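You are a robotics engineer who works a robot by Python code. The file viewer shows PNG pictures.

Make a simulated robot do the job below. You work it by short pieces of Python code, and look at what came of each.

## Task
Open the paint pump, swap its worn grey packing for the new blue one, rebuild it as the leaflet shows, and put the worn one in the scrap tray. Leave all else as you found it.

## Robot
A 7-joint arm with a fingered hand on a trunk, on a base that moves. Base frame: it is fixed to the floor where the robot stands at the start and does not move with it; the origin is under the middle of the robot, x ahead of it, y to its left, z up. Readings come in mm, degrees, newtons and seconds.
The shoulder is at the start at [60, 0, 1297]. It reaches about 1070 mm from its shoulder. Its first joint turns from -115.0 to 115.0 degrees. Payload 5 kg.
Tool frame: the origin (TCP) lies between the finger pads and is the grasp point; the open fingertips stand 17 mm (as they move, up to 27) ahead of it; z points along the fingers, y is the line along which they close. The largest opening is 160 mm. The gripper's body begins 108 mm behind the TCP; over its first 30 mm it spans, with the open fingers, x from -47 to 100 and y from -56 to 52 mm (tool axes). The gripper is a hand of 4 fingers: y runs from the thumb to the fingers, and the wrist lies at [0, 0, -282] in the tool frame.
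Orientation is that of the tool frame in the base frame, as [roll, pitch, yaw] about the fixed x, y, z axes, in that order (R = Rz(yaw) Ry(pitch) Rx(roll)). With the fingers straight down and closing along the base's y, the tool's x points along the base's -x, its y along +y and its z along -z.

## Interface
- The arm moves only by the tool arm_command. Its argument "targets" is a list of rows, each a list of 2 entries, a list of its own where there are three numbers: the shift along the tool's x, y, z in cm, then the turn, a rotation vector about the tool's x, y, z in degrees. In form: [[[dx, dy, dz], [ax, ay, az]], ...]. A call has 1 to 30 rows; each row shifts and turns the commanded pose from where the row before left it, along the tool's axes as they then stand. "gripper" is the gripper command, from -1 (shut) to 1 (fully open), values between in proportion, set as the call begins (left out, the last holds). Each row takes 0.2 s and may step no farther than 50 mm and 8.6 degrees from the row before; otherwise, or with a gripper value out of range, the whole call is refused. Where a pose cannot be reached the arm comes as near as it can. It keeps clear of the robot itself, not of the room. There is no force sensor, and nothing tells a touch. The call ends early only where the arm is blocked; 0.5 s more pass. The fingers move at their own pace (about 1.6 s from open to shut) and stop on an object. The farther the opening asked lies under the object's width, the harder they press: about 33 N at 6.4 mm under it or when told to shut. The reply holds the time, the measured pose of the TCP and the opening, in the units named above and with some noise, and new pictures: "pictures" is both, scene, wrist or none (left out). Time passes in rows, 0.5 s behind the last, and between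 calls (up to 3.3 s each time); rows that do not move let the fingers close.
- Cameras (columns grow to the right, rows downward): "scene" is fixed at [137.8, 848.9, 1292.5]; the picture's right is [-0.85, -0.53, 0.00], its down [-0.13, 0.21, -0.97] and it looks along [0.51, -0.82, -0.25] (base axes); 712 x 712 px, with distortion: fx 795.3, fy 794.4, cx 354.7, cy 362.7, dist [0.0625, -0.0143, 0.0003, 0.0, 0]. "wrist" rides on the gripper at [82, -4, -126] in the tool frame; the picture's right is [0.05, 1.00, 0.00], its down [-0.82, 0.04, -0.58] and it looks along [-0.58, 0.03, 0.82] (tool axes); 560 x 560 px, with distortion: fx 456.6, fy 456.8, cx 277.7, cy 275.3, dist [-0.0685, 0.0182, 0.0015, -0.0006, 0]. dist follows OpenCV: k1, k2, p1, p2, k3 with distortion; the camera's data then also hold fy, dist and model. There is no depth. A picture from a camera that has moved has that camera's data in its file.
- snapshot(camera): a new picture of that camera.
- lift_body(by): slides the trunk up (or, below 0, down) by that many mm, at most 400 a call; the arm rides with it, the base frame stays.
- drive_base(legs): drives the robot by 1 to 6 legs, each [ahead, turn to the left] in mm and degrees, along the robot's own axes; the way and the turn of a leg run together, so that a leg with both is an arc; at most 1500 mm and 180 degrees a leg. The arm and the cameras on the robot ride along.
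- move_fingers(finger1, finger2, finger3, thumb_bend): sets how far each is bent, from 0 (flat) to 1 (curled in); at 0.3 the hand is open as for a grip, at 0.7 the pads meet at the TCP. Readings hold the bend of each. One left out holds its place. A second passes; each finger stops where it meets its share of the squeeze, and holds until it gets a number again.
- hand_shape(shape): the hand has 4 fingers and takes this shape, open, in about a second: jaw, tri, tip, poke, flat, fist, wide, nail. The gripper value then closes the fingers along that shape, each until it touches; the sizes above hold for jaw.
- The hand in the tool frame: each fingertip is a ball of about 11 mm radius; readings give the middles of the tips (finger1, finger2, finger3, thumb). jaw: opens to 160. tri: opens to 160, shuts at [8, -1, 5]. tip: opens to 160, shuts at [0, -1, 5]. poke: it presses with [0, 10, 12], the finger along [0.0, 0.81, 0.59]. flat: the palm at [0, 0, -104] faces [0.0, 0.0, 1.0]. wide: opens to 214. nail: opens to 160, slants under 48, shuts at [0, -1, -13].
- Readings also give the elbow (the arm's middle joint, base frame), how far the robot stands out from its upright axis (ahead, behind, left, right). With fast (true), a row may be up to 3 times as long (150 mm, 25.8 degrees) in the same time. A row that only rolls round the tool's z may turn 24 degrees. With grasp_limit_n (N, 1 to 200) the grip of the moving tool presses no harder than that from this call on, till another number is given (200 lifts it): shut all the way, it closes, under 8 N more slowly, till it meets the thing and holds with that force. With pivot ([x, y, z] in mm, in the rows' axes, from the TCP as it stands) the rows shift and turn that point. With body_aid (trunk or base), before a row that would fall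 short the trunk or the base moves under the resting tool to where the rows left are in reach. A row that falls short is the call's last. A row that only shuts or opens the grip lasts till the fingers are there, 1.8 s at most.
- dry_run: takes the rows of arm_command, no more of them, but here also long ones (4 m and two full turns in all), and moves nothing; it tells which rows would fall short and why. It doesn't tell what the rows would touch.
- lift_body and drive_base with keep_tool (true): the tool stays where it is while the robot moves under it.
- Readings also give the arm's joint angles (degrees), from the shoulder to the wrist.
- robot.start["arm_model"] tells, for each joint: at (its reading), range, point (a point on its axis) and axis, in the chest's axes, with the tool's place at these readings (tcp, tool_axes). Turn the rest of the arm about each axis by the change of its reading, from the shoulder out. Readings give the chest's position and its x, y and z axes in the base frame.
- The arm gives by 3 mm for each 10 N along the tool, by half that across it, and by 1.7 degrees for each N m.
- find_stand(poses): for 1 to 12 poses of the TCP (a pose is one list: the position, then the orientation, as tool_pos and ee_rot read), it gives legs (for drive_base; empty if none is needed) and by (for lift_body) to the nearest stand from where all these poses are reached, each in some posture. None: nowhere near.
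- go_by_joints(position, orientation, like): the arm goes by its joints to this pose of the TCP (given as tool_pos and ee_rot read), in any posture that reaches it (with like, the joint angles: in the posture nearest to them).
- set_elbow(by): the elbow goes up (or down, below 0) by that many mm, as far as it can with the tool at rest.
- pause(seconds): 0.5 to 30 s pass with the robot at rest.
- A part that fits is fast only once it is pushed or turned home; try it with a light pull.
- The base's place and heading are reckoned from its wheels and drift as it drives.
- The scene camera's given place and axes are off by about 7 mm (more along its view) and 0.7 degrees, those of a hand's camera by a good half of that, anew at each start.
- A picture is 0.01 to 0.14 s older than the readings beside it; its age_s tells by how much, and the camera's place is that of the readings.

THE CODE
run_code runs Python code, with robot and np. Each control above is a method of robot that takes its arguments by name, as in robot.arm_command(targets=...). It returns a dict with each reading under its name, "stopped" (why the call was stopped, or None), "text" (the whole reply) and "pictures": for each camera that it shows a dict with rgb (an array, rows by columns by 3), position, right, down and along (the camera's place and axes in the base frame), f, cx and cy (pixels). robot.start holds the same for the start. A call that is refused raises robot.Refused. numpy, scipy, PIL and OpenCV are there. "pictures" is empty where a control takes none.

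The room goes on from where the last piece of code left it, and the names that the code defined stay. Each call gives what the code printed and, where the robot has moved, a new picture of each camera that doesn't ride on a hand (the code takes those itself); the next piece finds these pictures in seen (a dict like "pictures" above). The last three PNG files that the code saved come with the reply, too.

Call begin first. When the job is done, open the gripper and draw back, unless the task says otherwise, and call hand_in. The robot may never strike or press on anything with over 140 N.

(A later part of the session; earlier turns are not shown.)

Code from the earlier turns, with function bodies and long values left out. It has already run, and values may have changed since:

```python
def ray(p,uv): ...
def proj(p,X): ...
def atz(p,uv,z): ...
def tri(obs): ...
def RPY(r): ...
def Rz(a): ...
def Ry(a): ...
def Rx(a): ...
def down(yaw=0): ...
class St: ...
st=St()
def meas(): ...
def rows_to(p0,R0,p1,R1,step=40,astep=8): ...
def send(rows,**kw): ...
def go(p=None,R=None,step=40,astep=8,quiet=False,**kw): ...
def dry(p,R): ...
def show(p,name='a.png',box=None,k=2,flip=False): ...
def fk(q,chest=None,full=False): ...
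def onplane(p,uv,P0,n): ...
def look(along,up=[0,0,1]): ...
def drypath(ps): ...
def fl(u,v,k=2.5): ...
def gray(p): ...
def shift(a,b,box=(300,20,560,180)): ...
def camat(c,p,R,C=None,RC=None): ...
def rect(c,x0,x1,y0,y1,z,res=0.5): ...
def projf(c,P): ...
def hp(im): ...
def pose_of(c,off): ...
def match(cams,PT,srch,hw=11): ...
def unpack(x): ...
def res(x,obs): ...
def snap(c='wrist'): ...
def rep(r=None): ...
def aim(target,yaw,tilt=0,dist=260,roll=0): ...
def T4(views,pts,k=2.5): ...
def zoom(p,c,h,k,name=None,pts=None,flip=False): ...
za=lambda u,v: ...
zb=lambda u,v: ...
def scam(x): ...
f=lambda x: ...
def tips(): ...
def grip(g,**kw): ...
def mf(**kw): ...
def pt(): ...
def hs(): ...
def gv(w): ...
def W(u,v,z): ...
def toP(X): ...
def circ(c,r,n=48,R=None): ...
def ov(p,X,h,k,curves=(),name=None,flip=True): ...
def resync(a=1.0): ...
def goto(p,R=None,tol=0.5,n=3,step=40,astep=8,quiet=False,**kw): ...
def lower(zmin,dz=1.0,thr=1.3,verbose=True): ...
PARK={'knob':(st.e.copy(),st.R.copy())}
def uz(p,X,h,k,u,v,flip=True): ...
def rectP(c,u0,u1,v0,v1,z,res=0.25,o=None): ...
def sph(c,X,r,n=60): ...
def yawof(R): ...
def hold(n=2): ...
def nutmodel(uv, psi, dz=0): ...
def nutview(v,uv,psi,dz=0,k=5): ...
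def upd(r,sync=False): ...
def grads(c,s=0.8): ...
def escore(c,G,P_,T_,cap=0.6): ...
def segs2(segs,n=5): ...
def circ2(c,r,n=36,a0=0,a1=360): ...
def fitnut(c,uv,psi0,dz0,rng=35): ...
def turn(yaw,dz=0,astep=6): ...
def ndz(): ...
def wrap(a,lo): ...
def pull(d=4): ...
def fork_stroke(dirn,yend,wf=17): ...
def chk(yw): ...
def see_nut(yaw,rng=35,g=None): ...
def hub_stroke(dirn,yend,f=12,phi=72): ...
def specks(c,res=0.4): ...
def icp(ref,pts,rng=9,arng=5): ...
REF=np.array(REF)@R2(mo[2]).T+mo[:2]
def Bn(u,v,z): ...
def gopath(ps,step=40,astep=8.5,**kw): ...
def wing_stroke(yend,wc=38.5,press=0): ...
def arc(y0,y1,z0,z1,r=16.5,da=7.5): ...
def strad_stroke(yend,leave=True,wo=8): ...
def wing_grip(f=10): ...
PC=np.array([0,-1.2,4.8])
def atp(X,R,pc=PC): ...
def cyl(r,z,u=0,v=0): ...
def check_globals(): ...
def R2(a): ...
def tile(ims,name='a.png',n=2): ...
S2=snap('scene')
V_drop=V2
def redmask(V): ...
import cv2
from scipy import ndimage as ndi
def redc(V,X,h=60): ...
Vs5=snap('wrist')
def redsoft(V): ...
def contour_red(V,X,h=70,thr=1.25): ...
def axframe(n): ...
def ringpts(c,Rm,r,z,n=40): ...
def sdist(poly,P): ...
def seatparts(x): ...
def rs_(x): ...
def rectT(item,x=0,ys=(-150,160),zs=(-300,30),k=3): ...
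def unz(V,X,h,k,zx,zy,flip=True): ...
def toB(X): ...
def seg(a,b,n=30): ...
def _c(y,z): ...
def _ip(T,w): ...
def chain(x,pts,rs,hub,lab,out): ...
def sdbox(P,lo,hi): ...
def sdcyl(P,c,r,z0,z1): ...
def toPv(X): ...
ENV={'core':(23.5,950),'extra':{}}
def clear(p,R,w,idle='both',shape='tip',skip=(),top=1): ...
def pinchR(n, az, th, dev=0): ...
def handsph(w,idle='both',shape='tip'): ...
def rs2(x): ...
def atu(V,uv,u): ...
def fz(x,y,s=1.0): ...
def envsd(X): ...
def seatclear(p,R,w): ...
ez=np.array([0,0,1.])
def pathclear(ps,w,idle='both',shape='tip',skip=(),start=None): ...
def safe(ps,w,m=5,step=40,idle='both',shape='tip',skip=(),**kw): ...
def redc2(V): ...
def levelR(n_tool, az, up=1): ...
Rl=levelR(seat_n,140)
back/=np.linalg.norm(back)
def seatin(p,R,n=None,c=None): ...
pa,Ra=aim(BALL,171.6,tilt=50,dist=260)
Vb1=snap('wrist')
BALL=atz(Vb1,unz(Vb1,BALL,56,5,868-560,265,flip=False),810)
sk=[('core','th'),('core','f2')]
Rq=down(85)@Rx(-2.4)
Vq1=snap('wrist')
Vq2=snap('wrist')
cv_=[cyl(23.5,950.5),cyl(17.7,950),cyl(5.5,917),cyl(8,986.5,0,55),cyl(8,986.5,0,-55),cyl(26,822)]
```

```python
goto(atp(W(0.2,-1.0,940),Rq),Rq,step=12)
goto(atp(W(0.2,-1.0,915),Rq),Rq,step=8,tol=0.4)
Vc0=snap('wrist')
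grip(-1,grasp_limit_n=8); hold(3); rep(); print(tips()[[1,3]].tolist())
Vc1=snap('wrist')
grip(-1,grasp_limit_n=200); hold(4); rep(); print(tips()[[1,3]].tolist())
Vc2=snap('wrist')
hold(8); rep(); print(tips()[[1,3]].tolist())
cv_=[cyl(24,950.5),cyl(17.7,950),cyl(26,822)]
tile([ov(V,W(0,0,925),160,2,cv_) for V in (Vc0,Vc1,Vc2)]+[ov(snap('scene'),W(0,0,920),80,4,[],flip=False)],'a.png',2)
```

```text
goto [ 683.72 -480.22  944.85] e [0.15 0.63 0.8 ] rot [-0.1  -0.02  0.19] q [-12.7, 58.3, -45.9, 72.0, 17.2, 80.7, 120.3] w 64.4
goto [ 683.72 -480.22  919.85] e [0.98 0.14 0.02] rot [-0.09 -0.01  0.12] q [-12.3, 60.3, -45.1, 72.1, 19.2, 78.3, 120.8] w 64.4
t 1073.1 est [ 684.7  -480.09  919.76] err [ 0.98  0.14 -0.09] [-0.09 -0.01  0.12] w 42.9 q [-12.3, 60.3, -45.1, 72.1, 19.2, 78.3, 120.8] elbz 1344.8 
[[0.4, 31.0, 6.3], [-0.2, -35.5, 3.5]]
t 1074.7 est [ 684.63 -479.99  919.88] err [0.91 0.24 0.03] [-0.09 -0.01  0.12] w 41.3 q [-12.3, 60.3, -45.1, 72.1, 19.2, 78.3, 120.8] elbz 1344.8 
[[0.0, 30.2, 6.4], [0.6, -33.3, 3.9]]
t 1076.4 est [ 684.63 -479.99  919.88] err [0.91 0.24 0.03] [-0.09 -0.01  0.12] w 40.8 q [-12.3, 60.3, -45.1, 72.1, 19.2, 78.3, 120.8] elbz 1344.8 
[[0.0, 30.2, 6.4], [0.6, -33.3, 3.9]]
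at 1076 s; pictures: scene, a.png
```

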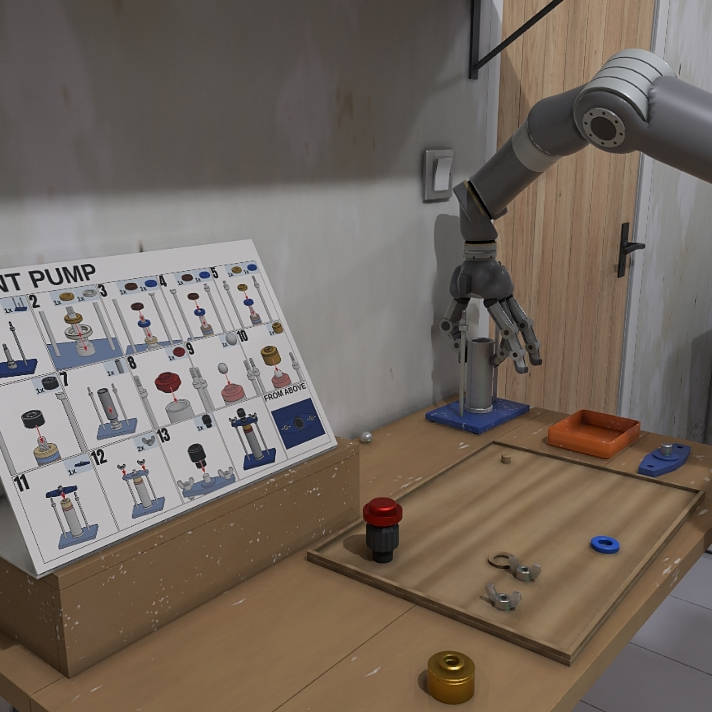

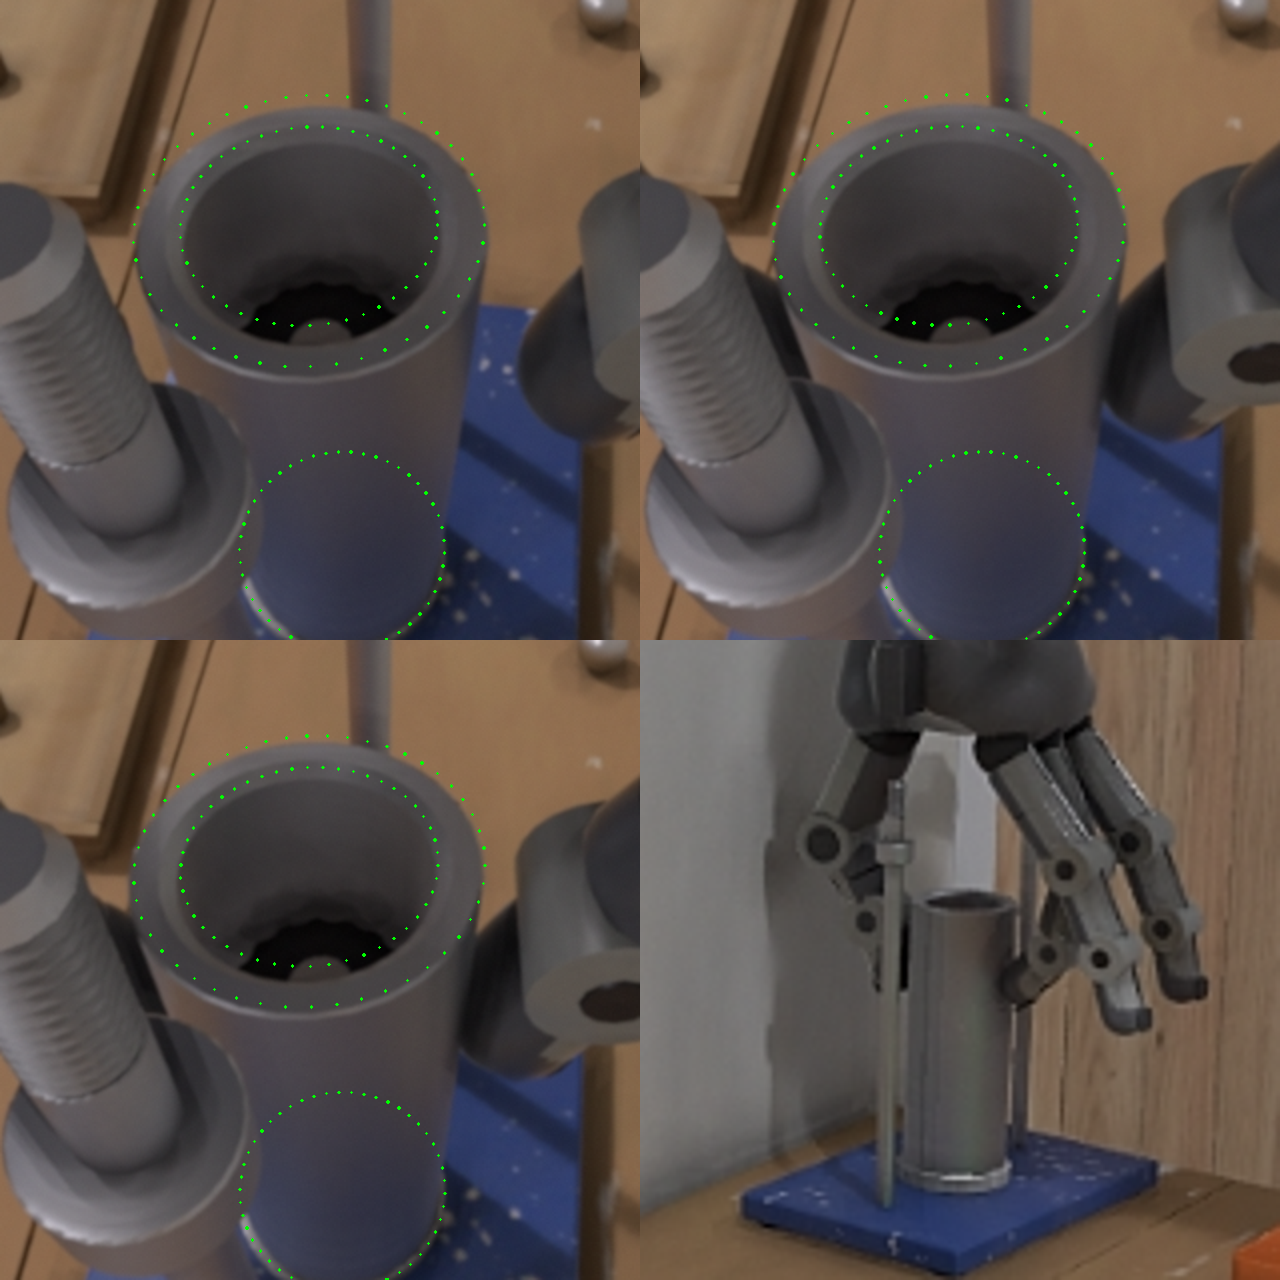

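```python
def rimfit(V,x0=None):
    # fit cylinder-top centre in the tool frame from its outer and inner edge (circle r24 / r17.7, axis = world z)
    g=cv2.GaussianBlur(V['rgb'].astype(np.float32),(0,0),1.0)
    gx=cv2.Sobel(g,cv2.CV_32F,1,0); gy=cv2.Sobel(g,cv2.CV_32F,0,1); mag=np.sqrt((gx**2+gy**2).sum(2))
    return mag
def tmatch(Va,Vb,box,rng=25):
    x0,y0,x1,y1=box; a=cv2.cvtColor(Va['rgb'],cv2.COLOR_RGB2GRAY).astype(np.float32); b=cv2.cvtColor(Vb['rgb'],cv2.COLOR_RGB2GRAY).astype(np.float32)
    a=a-cv2.GaussianBlur(a,(0,0),6); b=b-cv2.GaussianBlur(b,(0,0),6)
    m=cv2.matchTemplate(b[y0-rng:y1+rng,x0-rng:x1+rng],a[y0:y1,x0:x1],cv2.TM_CCOEFF_NORMED); j,i=np.unravel_index(m.argmax(),m.shape)
    def sp(f0,f1,f2): return 0.5*(f0-f2)/(f0-2*f1+f2)
    di=sp(*m[j,i-1:i+2]) if 0<i<m.shape[1]-1 else 0; dj=sp(*m[j-1:j+2,i]) if 0<j<m.shape[0]-1 else 0
    return round(float(i+di-rng),1),round(float(j+dj-rng),1),round(float(m.max()),2)
Vc3=snap('wrist'); c=projf(Vc3,W(0,-1.5,950.5)); print(c)
boxc=(int(c[0]-60),int(c[1]-75),int(c[0]+35),int(c[1]-35))
pb=st.p.copy(); eb=st.e.copy(); ims=[zoom(Vc3,c,130,2,flip=True)]; ims2=[ov(snap('scene'),W(0,0,860),52,5,[],flip=False)]
for dz in [5,10,20]:
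    go(pb+np.array([0,0.5,dz]),Rq,step=2.5); hold(5)
    V=snap('wrist'); print(dz,'w',st.last['width'],'shift',tmatch(Vc3,V,boxc),tips()[[1,3]].tolist())
    ims.append(zoom(V,c,130,2,flip=True)); ims2.append(ov(snap('scene'),W(0,0,860),52,5,[],flip=False))
tile(ims+ims2,'a.png',4)
```

```text
[296.15 315.09]
t 1077.3 est [ 684.01 -478.81  924.28] err [ 0.29  0.92 -0.56] [-0.01 -0.11  0.15] w 38.8 q [-12.5, 59.8, -45.2, 72.4, 19.0, 78.5, 120.7] elbz 1346.4 
5 w 38.8 shift (-4.1, 0.2, 0.69) [[-0.4, 28.1, 5.4], [0.5, -32.8, 3.3]]
t 1079.3 est [ 683.94 -480.33  929.39] err [ 0.22 -0.61 -0.45] [-0.06 -0.02  0.09] w 38.2 q [-12.4, 59.5, -45.4, 72.2, 18.5, 79.1, 120.6] elbz 1348.6 
10 w 37.9 shift (-8.0, -0.1, 0.61) [[0.1, 26.6, 5.2], [0.1, -30.3, 3.4]]
t 1081.5 est [ 684.1  -477.93  939.26] err [ 0.39  1.8  -0.58] [-0.06 -0.03  0.19] w 37.9 q [-12.8, 58.7, -45.7, 72.2, 17.7, 80.1, 120.5] elbz 1355.5 
20 w 37.9 shift (-9.0, 0.8, 0.57) [[0.1, 26.6, 5.2], [0.1, -30.3, 3.4]]
at 1083 s; pictures: scene, a.png
```

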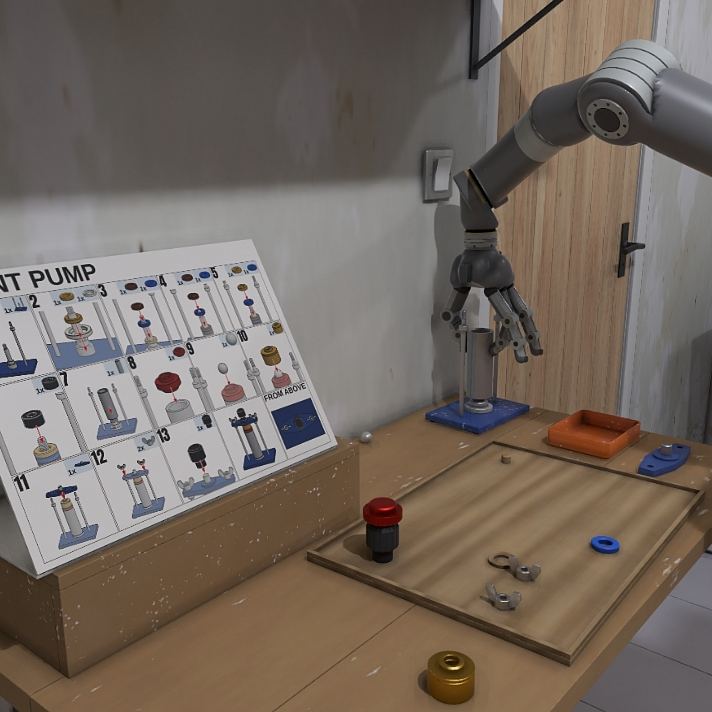

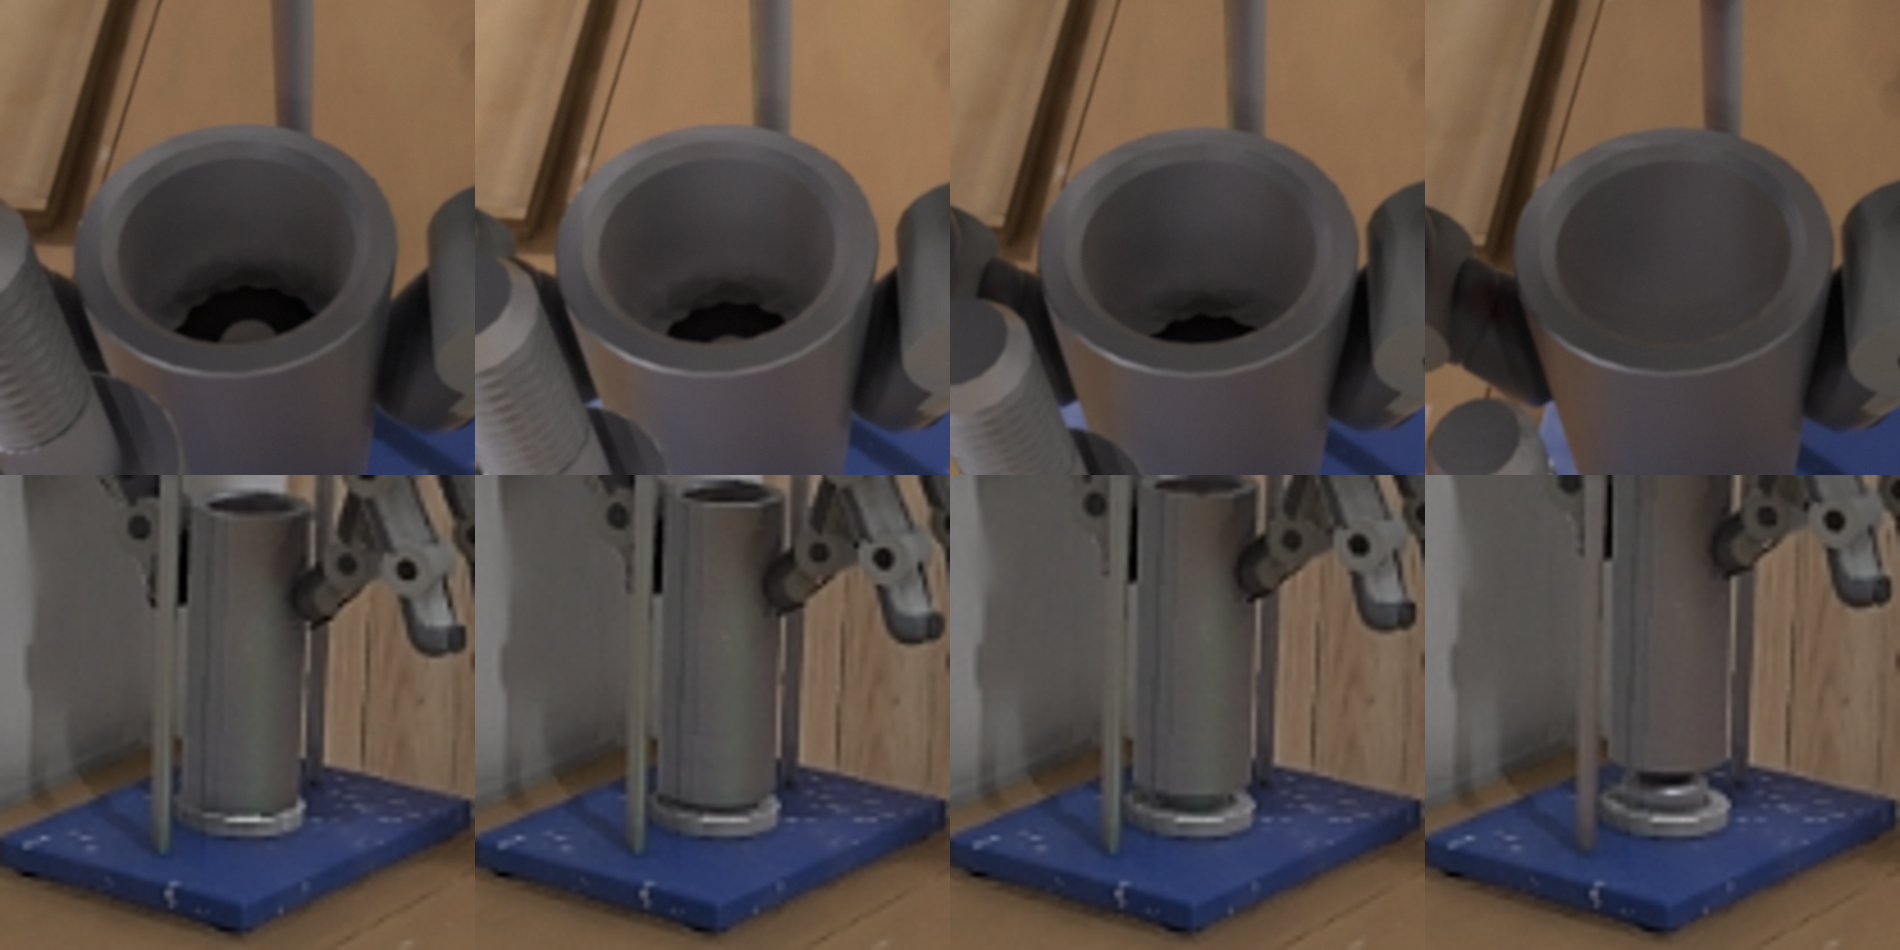

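```python
Vr=snap('wrist')
def cylcheck(tag=''):
    V=snap('wrist'); s=tmatch(Vr,V,(boxc[0]-9,boxc[1],boxc[2]-9,boxc[3])); print(tag,'w',st.last['width'],'shift',s,tips()[[1,3]].tolist(),'lag',(st.e-st.p).round(1)); return V,s
p20=st.p.copy()
for k in range(2):
    gopath([(p20+ez*12,Rq),(p20-ez*8,Rq),(p20+ez*12,Rq),(p20-ez*8,Rq),(p20,Rq)],step=20); cylcheck('shake')
robot.pause(seconds=4); hold(1); V,s=cylcheck('wait')
S=snap('scene')
tile([zoom(V,(290,270),240,2,flip=True),ov(S,W(0,0,900),80,6,[],flip=False)],'a.png',2)
```

```text
shake w 35.9 shift (8.2, -10.8, 0.53) [[0.0, 27.1, 7.0], [-0.7, -29.0, 3.2]] lag [ 0.9  0.1 -1.4]
shake w 35.5 shift (7.1, -13.7, 0.51) [[0.0, 27.1, 7.0], [-0.7, -29.0, 3.2]] lag [1.2 0.5 0.3]
wait w 35.4 shift (6.7, -15.5, 0.48) [[0.0, 27.1, 7.0], [-0.7, -29.0, 3.2]] lag [1.4 0.8 0.5]
at 1090 s; pictures: scene, a.png
```

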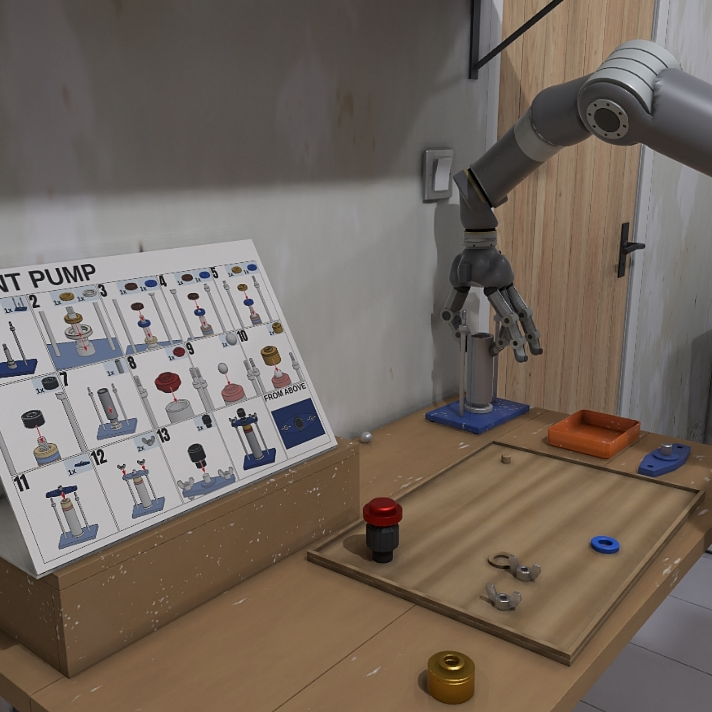

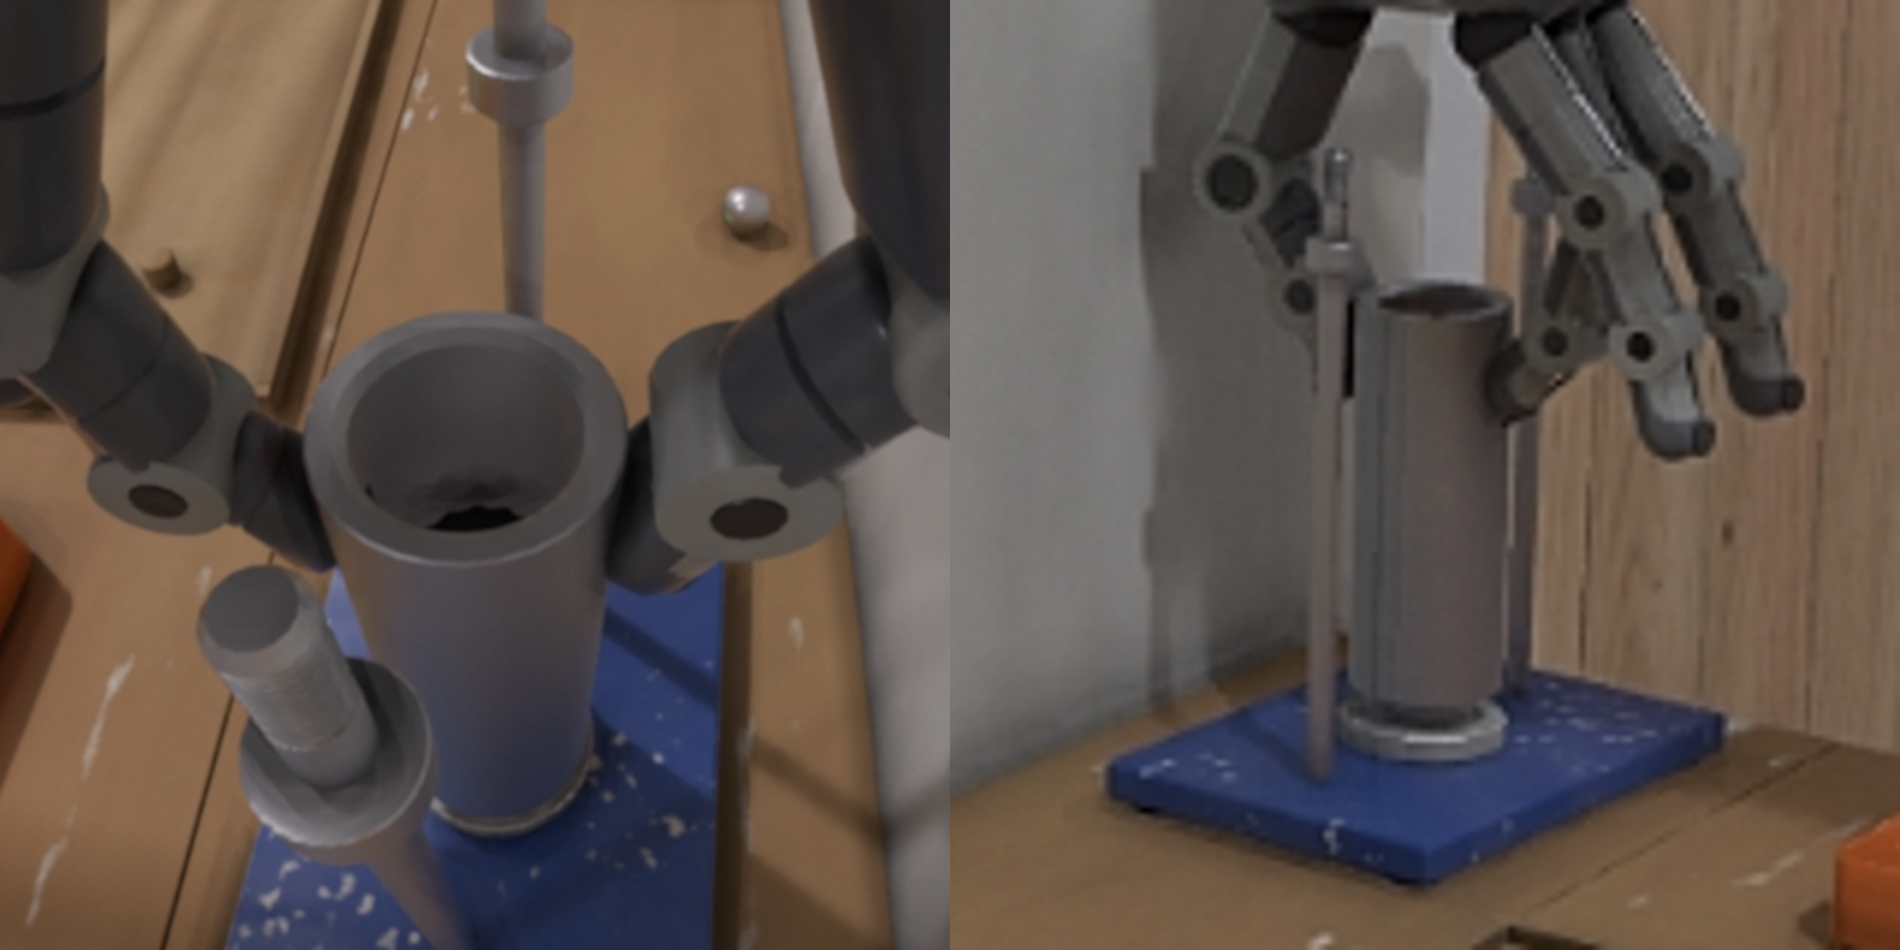

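```python
go(st.p-ez*9,Rq,step=3)
grip(gv(64)); hold(1)
V=snap('wrist'); print('icp',icp(REF,specks(V),6,4))
goto(atp(W(0,0,975),Rq),Rq,step=15)
Vq2=snap('wrist'); print('icp',icp(REF,specks(Vq2),6,4))
def edgefit(V,X0,rs,rng=5,sig=1.0,arc=None):
    # horizontal circles (radius, dz) around X0: search xy for the strongest radial edge
    g=cv2.GaussianBlur(V['rgb'].astype(np.float32),(0,0),sig)
    t=np.radians(np.arange(0,360,6)) if arc is None else np.radians(np.arange(arc[0],arc[1],4))
    dirs=np.stack([np.cos(t),np.sin(t),0*t],1)
    def sc(d):
        s=0
        for r,dz in rs:
            c=X0+np.array([d[0],d[1],dz]); a=projf(V,c+dirs*(r+0.45)); b=projf(V,c+dirs*(r-0.45))
            f=lambda q:np.stack([ndi.map_coordinates(g[...,k],[q[:,1],q[:,0]],order=1) for k in range(3)],1)
            s+=np.sqrt(np.linalg.norm(f(a)-f(b),axis=1)).mean()
        return s
    c=max(((sc((a,b)),a,b) for a in np.arange(-rng,rng+.1,0.5) for b in np.arange(-rng,rng+.1,0.5)))
    c=max(((sc((a,b)),a,b) for a in c[1]+np.arange(-.5,.51,0.1) for b in c[2]+np.arange(-.5,.51,0.1)))
    return X0+np.array([c[1],c[2],0]),c[0]
CT,sc_=edgefit(Vq2,W(0,0,950.5),[(24,-0.5),(17.7,-1)]); print(toP(CT),sc_)
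ov(Vq2,CT,120,4,[circ(CT,24),circ(CT-ez,17.7),cyl(6,917),cyl(8,986.5,0,-55)],'a.png')
```

```text
t 1090.8 est [ 684.44 -479.76  932.59] err [ 0.72 -0.04  1.75] [-0.12 -0.19  0.18] w 35.0 q [-12.5, 59.2, -45.4, 72.2, 18.3, 79.2, 120.6] elbz 1349.8 
icp (array([-0.93,  0.54, -0.13]), 15)
goto [ 683.72 -479.2   979.85] e [ 0.14 -0.29 -0.12] rot [-0.03 -0.03  0.12] q [-12.9, 55.9, -46.8, 71.0, 14.3, 84.5, 119.8] w 64.0
icp (array([-0.72,  0.81,  0.03]), 17)
[ -0.14  -0.84 950.5 ] 10.369481
at 1095 s; pictures: scene, a.png
```

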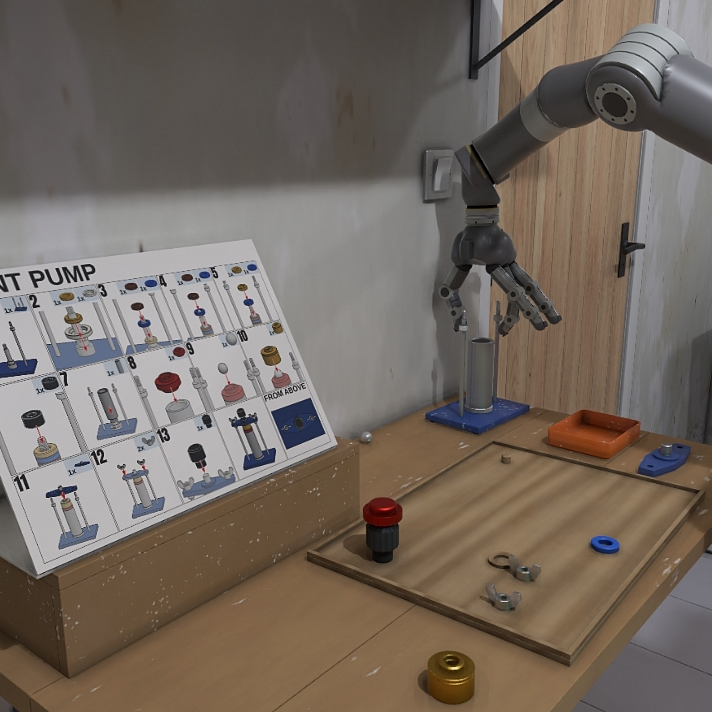

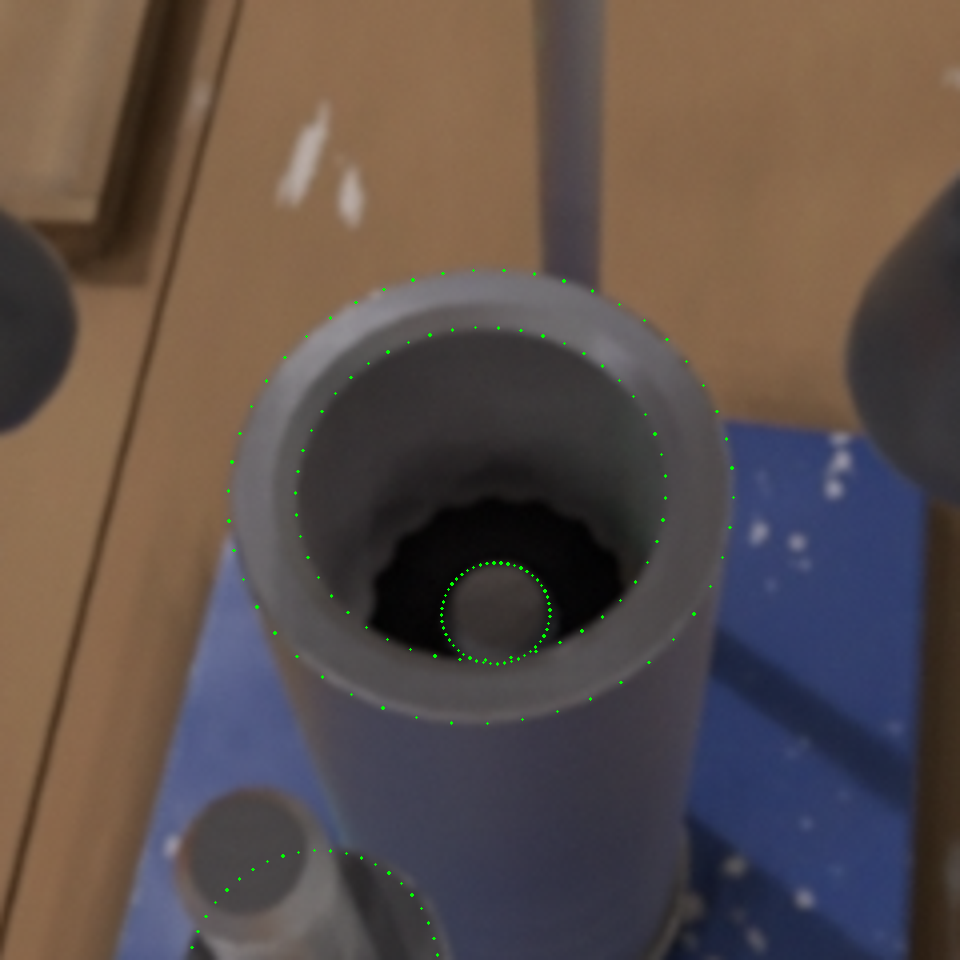

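```python
def cylpick(f,zp=915,Rq_=None):
    global Vr,pb
    Rr=Rq if Rq_ is None else Rq_
    X=np.r_[CT[:2],zp]
    goto(atp(X+ez*25,Rr),Rr,step=12,quiet=True); goto(atp(X,Rr),Rr,step=8,tol=0.4,quiet=True)
    grip(gv(54)); grip(-1,grasp_limit_n=f); hold(3); print('pinched',st.last['width'],tips()[[1,3]].tolist())
    Vr=snap('wrist'); pb=st.p.copy()
def cylcheck(tag=''):
    V=snap('wrist'); s=tmatch(Vr,V,boxc,rng=35); print(tag,'w',st.last['width'],'shift',s,tips()[[1,3]].tolist(),'lag',(st.e-st.p).round(1)); return V,s
cylpick(7)
ims=[zoom(Vr,(296,300),130,2,flip=True)]; ims2=[ov(snap('scene'),W(0,0,880),52,5,[],flip=False)]
def rec(tag):
    V,s=cylcheck(tag); ims.append(zoom(V,(296,300),130,2,flip=True)); ims2.append(ov(snap('scene'),W(0,0,880),52,5,[],flip=False)); return s
go(pb+ez*6,Rq,step=2,quiet=True); cylcheck('6')
go(pb+ez*20,Rq,step=2.5,quiet=True); s=rec('20')
if abs(s[1])<15:
    p20=st.p.copy()
    gopath([(p20+ez*12,Rq),(p20-ez*8,Rq),(p20+ez*12,Rq),(p20-ez*8,Rq),(p20,Rq)],step=20); rec('shake')
    robot.pause(seconds=4); hold(1); rec('wait')
tile(ims+ims2,'a.png',len(ims))
```

```text
pinched 42.1 [[-0.3, 30.9, 6.0], [0.7, -33.7, 4.0]]
6 w 41.1 shift (-3.0, -8.4, 0.89) [[0.4, 29.2, 6.1], [0.7, -33.7, 4.0]] lag [ 0.5 -0.  -0.3]
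20 w 41.1 shift (0.8, -8.1, 0.47) [[-0.1, 30.0, 6.2], [0.4, -32.9, 4.1]] lag [1.3 0.4 1.3]
shake w 39.9 shift (-1.6, -35.0, 0.63) [[0.1, 29.0, 5.5], [-0.4, -32.1, 2.7]] lag [ 2.1 -0.8  1.2]
wait w 38.5 shift (-2.6, -35.0, 0.65) [[1.3, 27.7, 6.0], [-0.2, -31.3, 3.1]] lag [ 1.6 -0.9  1.5]
at 1112 s; pictures: scene, a.png
```

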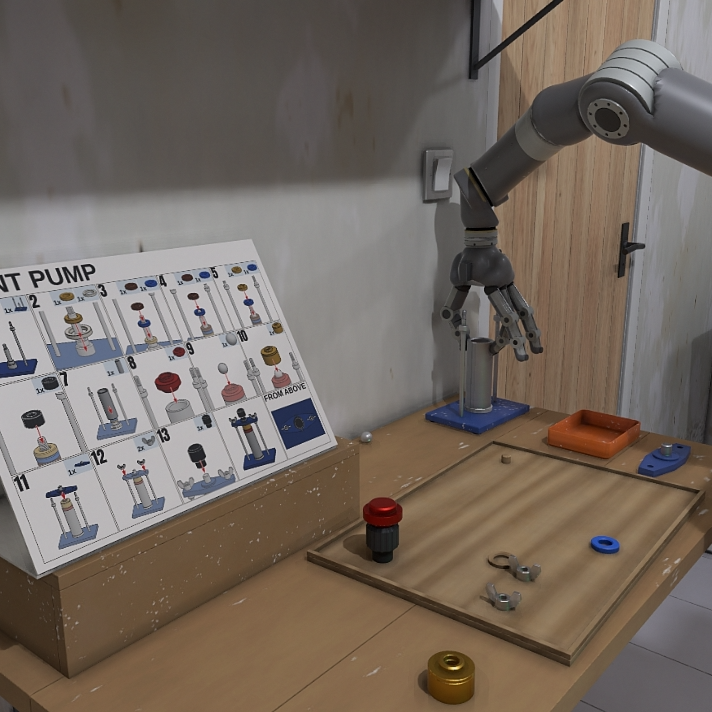

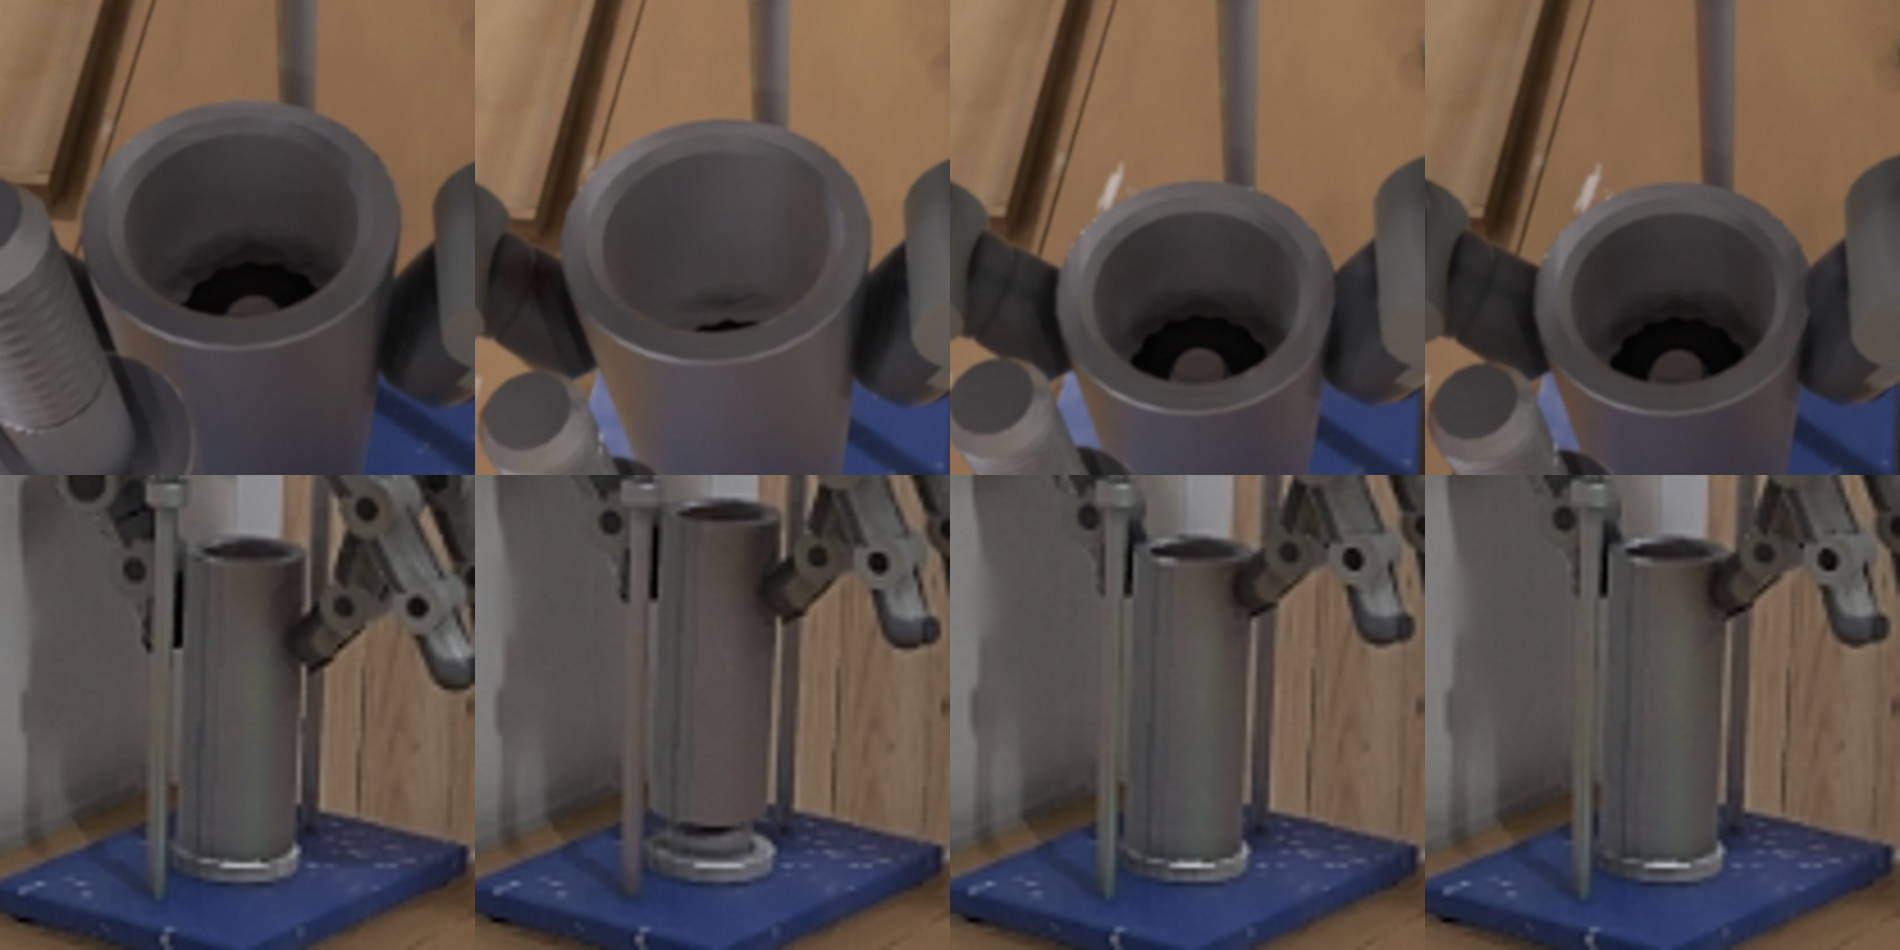

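```python
grip(gv(60)); hold(1)
goto(atp(W(0,0,975),Rq),Rq,step=15,quiet=True)
V=snap('wrist'); CT,sc_=edgefit(V,W(0,0,950.5),[(24,-0.5),(17.7,-1)]); print(toP(CT),'icp',icp(REF,specks(V),6,4))
out=[]
for yaw in range(58,110,5):
    Rr=down(yaw)@Rx(-2.4)
    goto(atp(np.r_[CT[:2],932],Rr),Rr,step=15,quiet=True,n=1)
    r=robot.arm_command(targets=[[[0,0,0],[0,0,0]]],gripper=-1,grasp_limit_n=2); upd(r); w0=r['width']
    hold(2); t=tips(); out.append((yaw,w0,st.last['width'],t[1,1],t[3,1]))
    grip(gv(54))
for o in out: print(o)
```

```text
[  1.16  -1.71 950.5 ] icp (array([-0.69, -0.06,  0.05]), 13)
(58, 42.7, 42.7, np.float64(32.6), np.float64(-33.9))
(63, 42.8, 42.8, np.float64(32.1), np.float64(-34.8))
(68, 43.5, 43.5, np.float64(32.7), np.float64(-35.3))
(73, 45.0, 44.3, np.float64(32.4), np.float64(-35.8))
(78, 45.2, 45.0, np.float64(31.9), np.float64(-34.8))
(83, 44.8, 44.8, np.float64(32.0), np.float64(-35.4))
(88, 45.4, 44.2, np.float64(32.2), np.float64(-34.8))
(93, 44.9, 44.9, np.float64(32.5), np.float64(-34.5))
(98, 45.5, 45.3, np.float64(32.3), np.float64(-36.2))
(103, 44.7, 44.7, np.float64(31.6), np.float64(-36.2))
(108, 44.7, 44.7, np.float64(32.3), np.float64(-35.0))
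at 1163 s; pictures: scene
```

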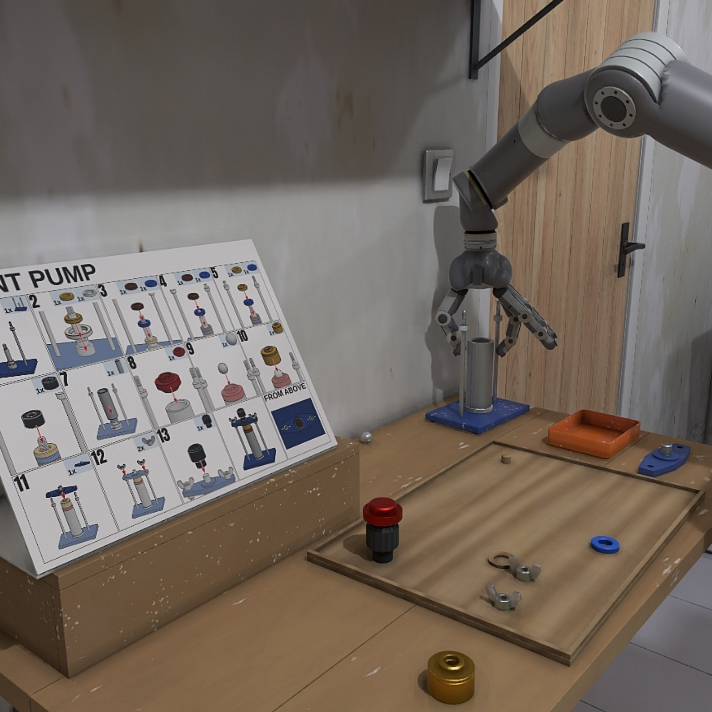

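```python
goto(atp(W(0,0,975),Rq),Rq,step=15,quiet=True)
V=snap('wrist'); CT,sc_=edgefit(V,W(0,0,950.5),[(24,-0.5),(17.7,-1)]); print(toP(CT),'icp',icp(REF,specks(V),6,4))
Rq=down(82)@Rx(-2.4)
print(clear(atp(W(0,0,906),Rq),Rq,60,skip=sk,top=3))
CT=W(*(toP(CT)*np.array([0.6,0.6,1])))
cylpick(15,906)
def rim3(V,z0):
    # rim centre: search the height with xy near the pinch axis
    best=None
    g=cv2.GaussianBlur(V['rgb'].astype(np.float32),(0,0),1.0); t=np.radians(np.arange(0,360,6)); dirs=np.stack([np.cos(t),np.sin(t),0*t],1)
    f=lambda q:np.stack([ndi.map_coordinates(g[...,k],[q[:,1],q[:,0]],order=1) for k in range(3)],1)
    def sc(c):
        return sum(np.sqrt(np.linalg.norm(f(projf(V,c+ez*dz+dirs*(r+0.4)))-f(projf(V,c+ez*dz+dirs*(r-0.4))),axis=1)).mean() for r,dz in [(24,-0.5),(17.7,-1)])
    pc=st.e+st.eR@PC; yv=st.eR[:,1]*np.array([1,1,0])
    c=max((sc(np.r_[pc[:2],z]+yv*b),z,b) for z in z0+np.arange(-14,6,0.5) for b in np.arange(-4,4.1,0.5))
    return c[1]-pc[2],c[2],c[0]
h0=rim3(Vr,950.5); print(h0); hcur=h0[0]
ims=[];ims2=[]
for dz in [3,6,10,15,22,30,40]:
    go(pb+ez*dz,Rq,step=1.5,quiet=True)
    V=snap('wrist'); h=rim3(V,(st.e+st.eR@PC)[2]+hcur); hcur=h[0]
    print(dz,'w',st.last['width'],'top above pinch %.1f y %.1f sc %.1f'%h,'lag',(st.e-st.p).round(1))
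    if dz in (10,22,40): ims.append(zoom(V,(296,300),130,2,flip=True)); ims2.append(ov(snap('scene'),W(0,0,880),52,5,[],flip=False))
    if hcur<25: break
tile(ims+ims2,'a.png',len(ims))
```

```text
[  0.35  -1.26 950.5 ] icp (array([-0.65,  0.33, -0.02]), 14)
[(10.8, 'rodL', 'box'), (14.2, 'rodR', 'body'), (21.4, 'wall', 'th_hub')]
pinched 42.0 [[0.1, 30.9, 6.0], [1.0, -32.6, 3.6]]
(np.float64(43.64504768104007), np.float64(1.0), np.float32(8.975435))
3 w 41.9 top above pinch 43.1 y 1.0 sc 8.4 lag [ 0.   0.1 -1. ]
6 w 41.9 top above pinch 43.1 y 1.0 sc 8.4 lag [ 1.1 -0.1  0.5]
10 w 39.3 top above pinch 42.1 y -0.5 sc 7.9 lag [0.8 0.5 0.8]
15 w 37.7 top above pinch 42.1 y 0.0 sc 7.9 lag [ 0.7  1.  -0.3]
22 w 37.7 top above pinch 42.6 y 0.0 sc 7.6 lag [ 0.5  0.5 -0.9]
30 w 35.8 top above pinch 28.6 y 0.5 sc 7.7 lag [-0.7  0.6 -1.1]
40 w 35.7 top above pinch 27.6 y 0.5 sc 8.0 lag [-0.   0.8 -1.1]
at 1180 s; pictures: scene, a.png
```

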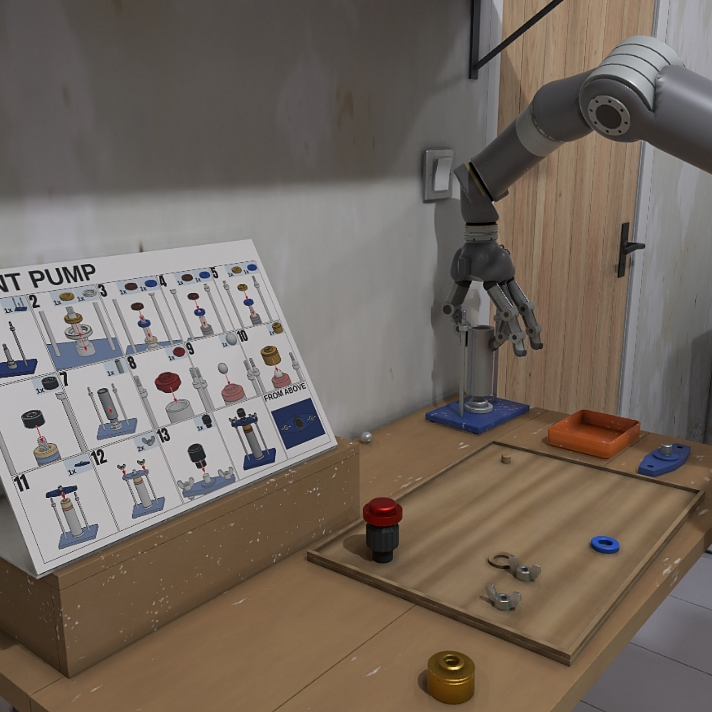

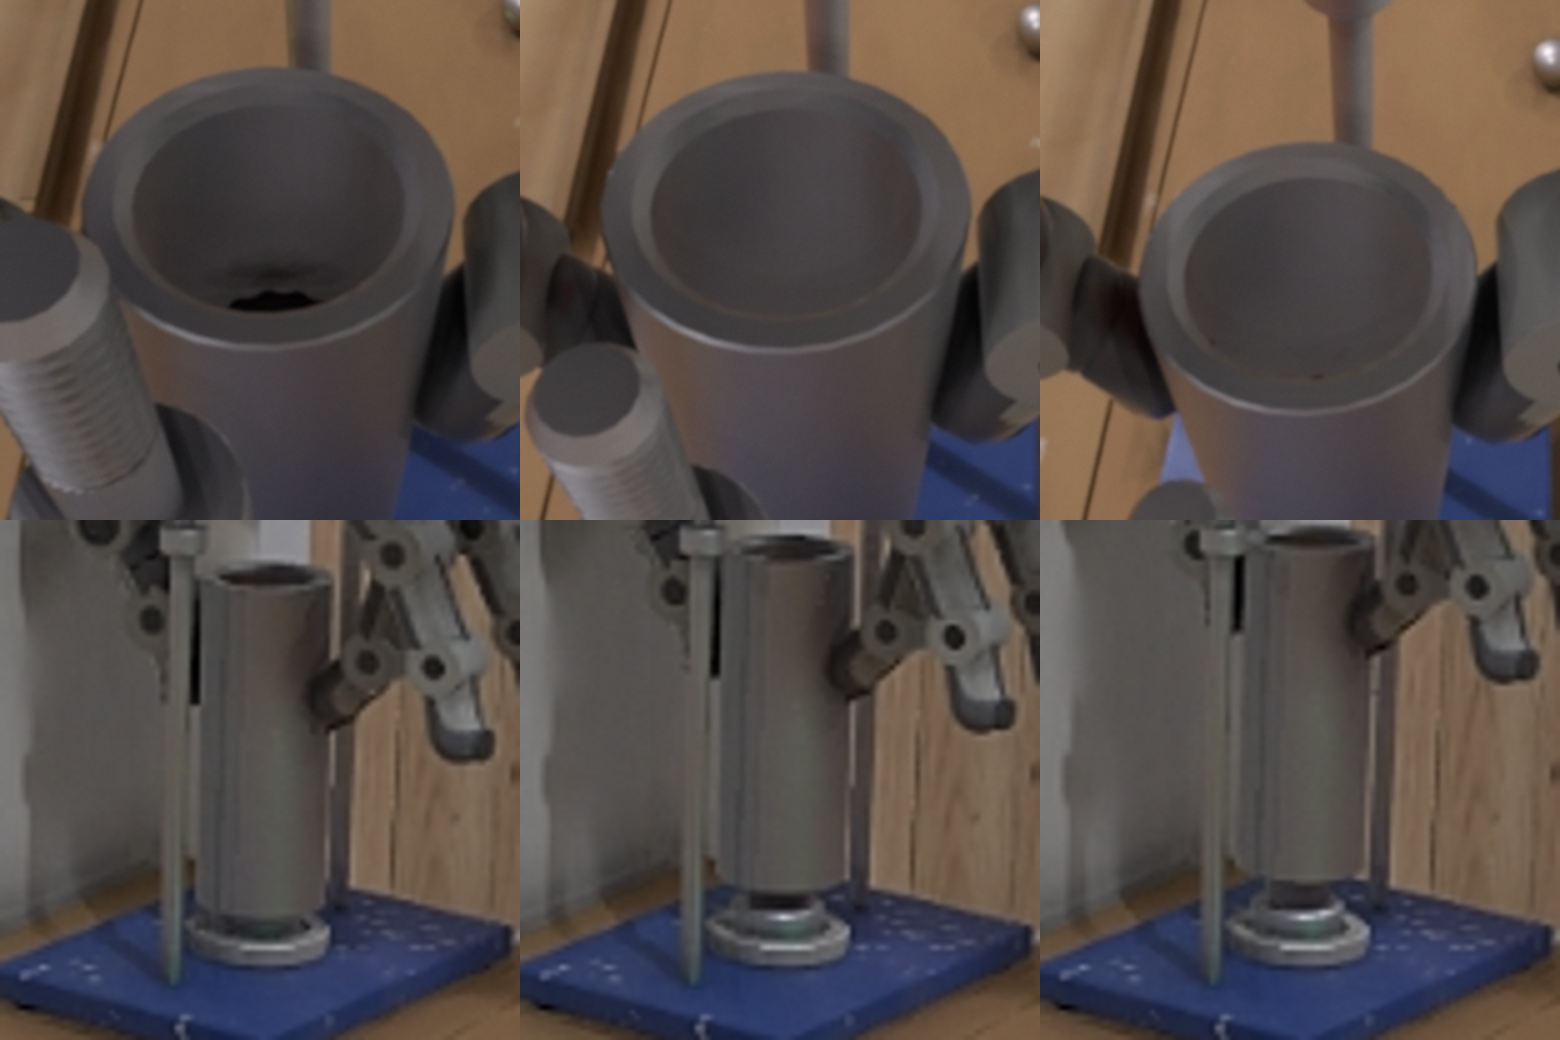

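```python
def cst(tag):
    global hcur
    V=snap('wrist'); pcz=(st.e+st.eR@PC)[2]; h=rim3(V,pcz+hcur+4); hcur=h[0]
    print(tag,'w',st.last['width'],'pinch z %.1f'%pcz,'top above pinch %.1f y %.1f sc %.1f'%h,'bottom %.1f'%(pcz+h[0]-129),'lag',(st.e-st.p).round(1),tips()[[1,3]].tolist()); return V
for dz in [20,15,12,9,6,3,0]:
    go(pb+ez*dz,Rq,step=3,quiet=True); V=cst(dz)
    if st.e[2]-st.p[2]>8: break
```

```text
20 w 35.7 pinch z 924.0 top above pinch 27.6 y 0.5 sc 8.5 bottom 822.6 lag [-0.3  0.7 -2. ] [[0.1, 27.4, 5.3], [0.1, -31.4, 3.3]]
15 w 35.7 pinch z 921.7 top above pinch 27.6 y 0.5 sc 8.1 bottom 820.3 lag [0.1 0.3 0.7] [[0.1, 27.4, 5.3], [0.1, -31.4, 3.3]]
12 w 35.3 pinch z 920.3 top above pinch 27.6 y 0.5 sc 8.5 bottom 819.0 lag [ 0.  -0.1  2.3] [[0.1, 27.4, 5.3], [-0.4, -30.6, 3.1]]
9 w 35.9 pinch z 920.2 top above pinch 28.1 y 0.5 sc 8.4 bottom 819.3 lag [ 0.6 -0.3  5.2] [[0.1, 27.4, 5.3], [-0.7, -30.2, 3.0]]
6 w 35.9 pinch z 919.4 top above pinch 28.6 y 0.5 sc 8.4 bottom 819.1 lag [ 1.1 -0.1  7.4] [[0.1, 27.4, 5.3], [-0.7, -30.2, 3.0]]
3 w 36.7 pinch z 918.3 top above pinch 30.1 y 1.0 sc 8.7 bottom 819.5 lag [ 1.6 -0.2  9.3] [[0.1, 27.4, 5.3], [-0.7, -30.2, 3.0]]
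at 1185 s; pictures: scene
```

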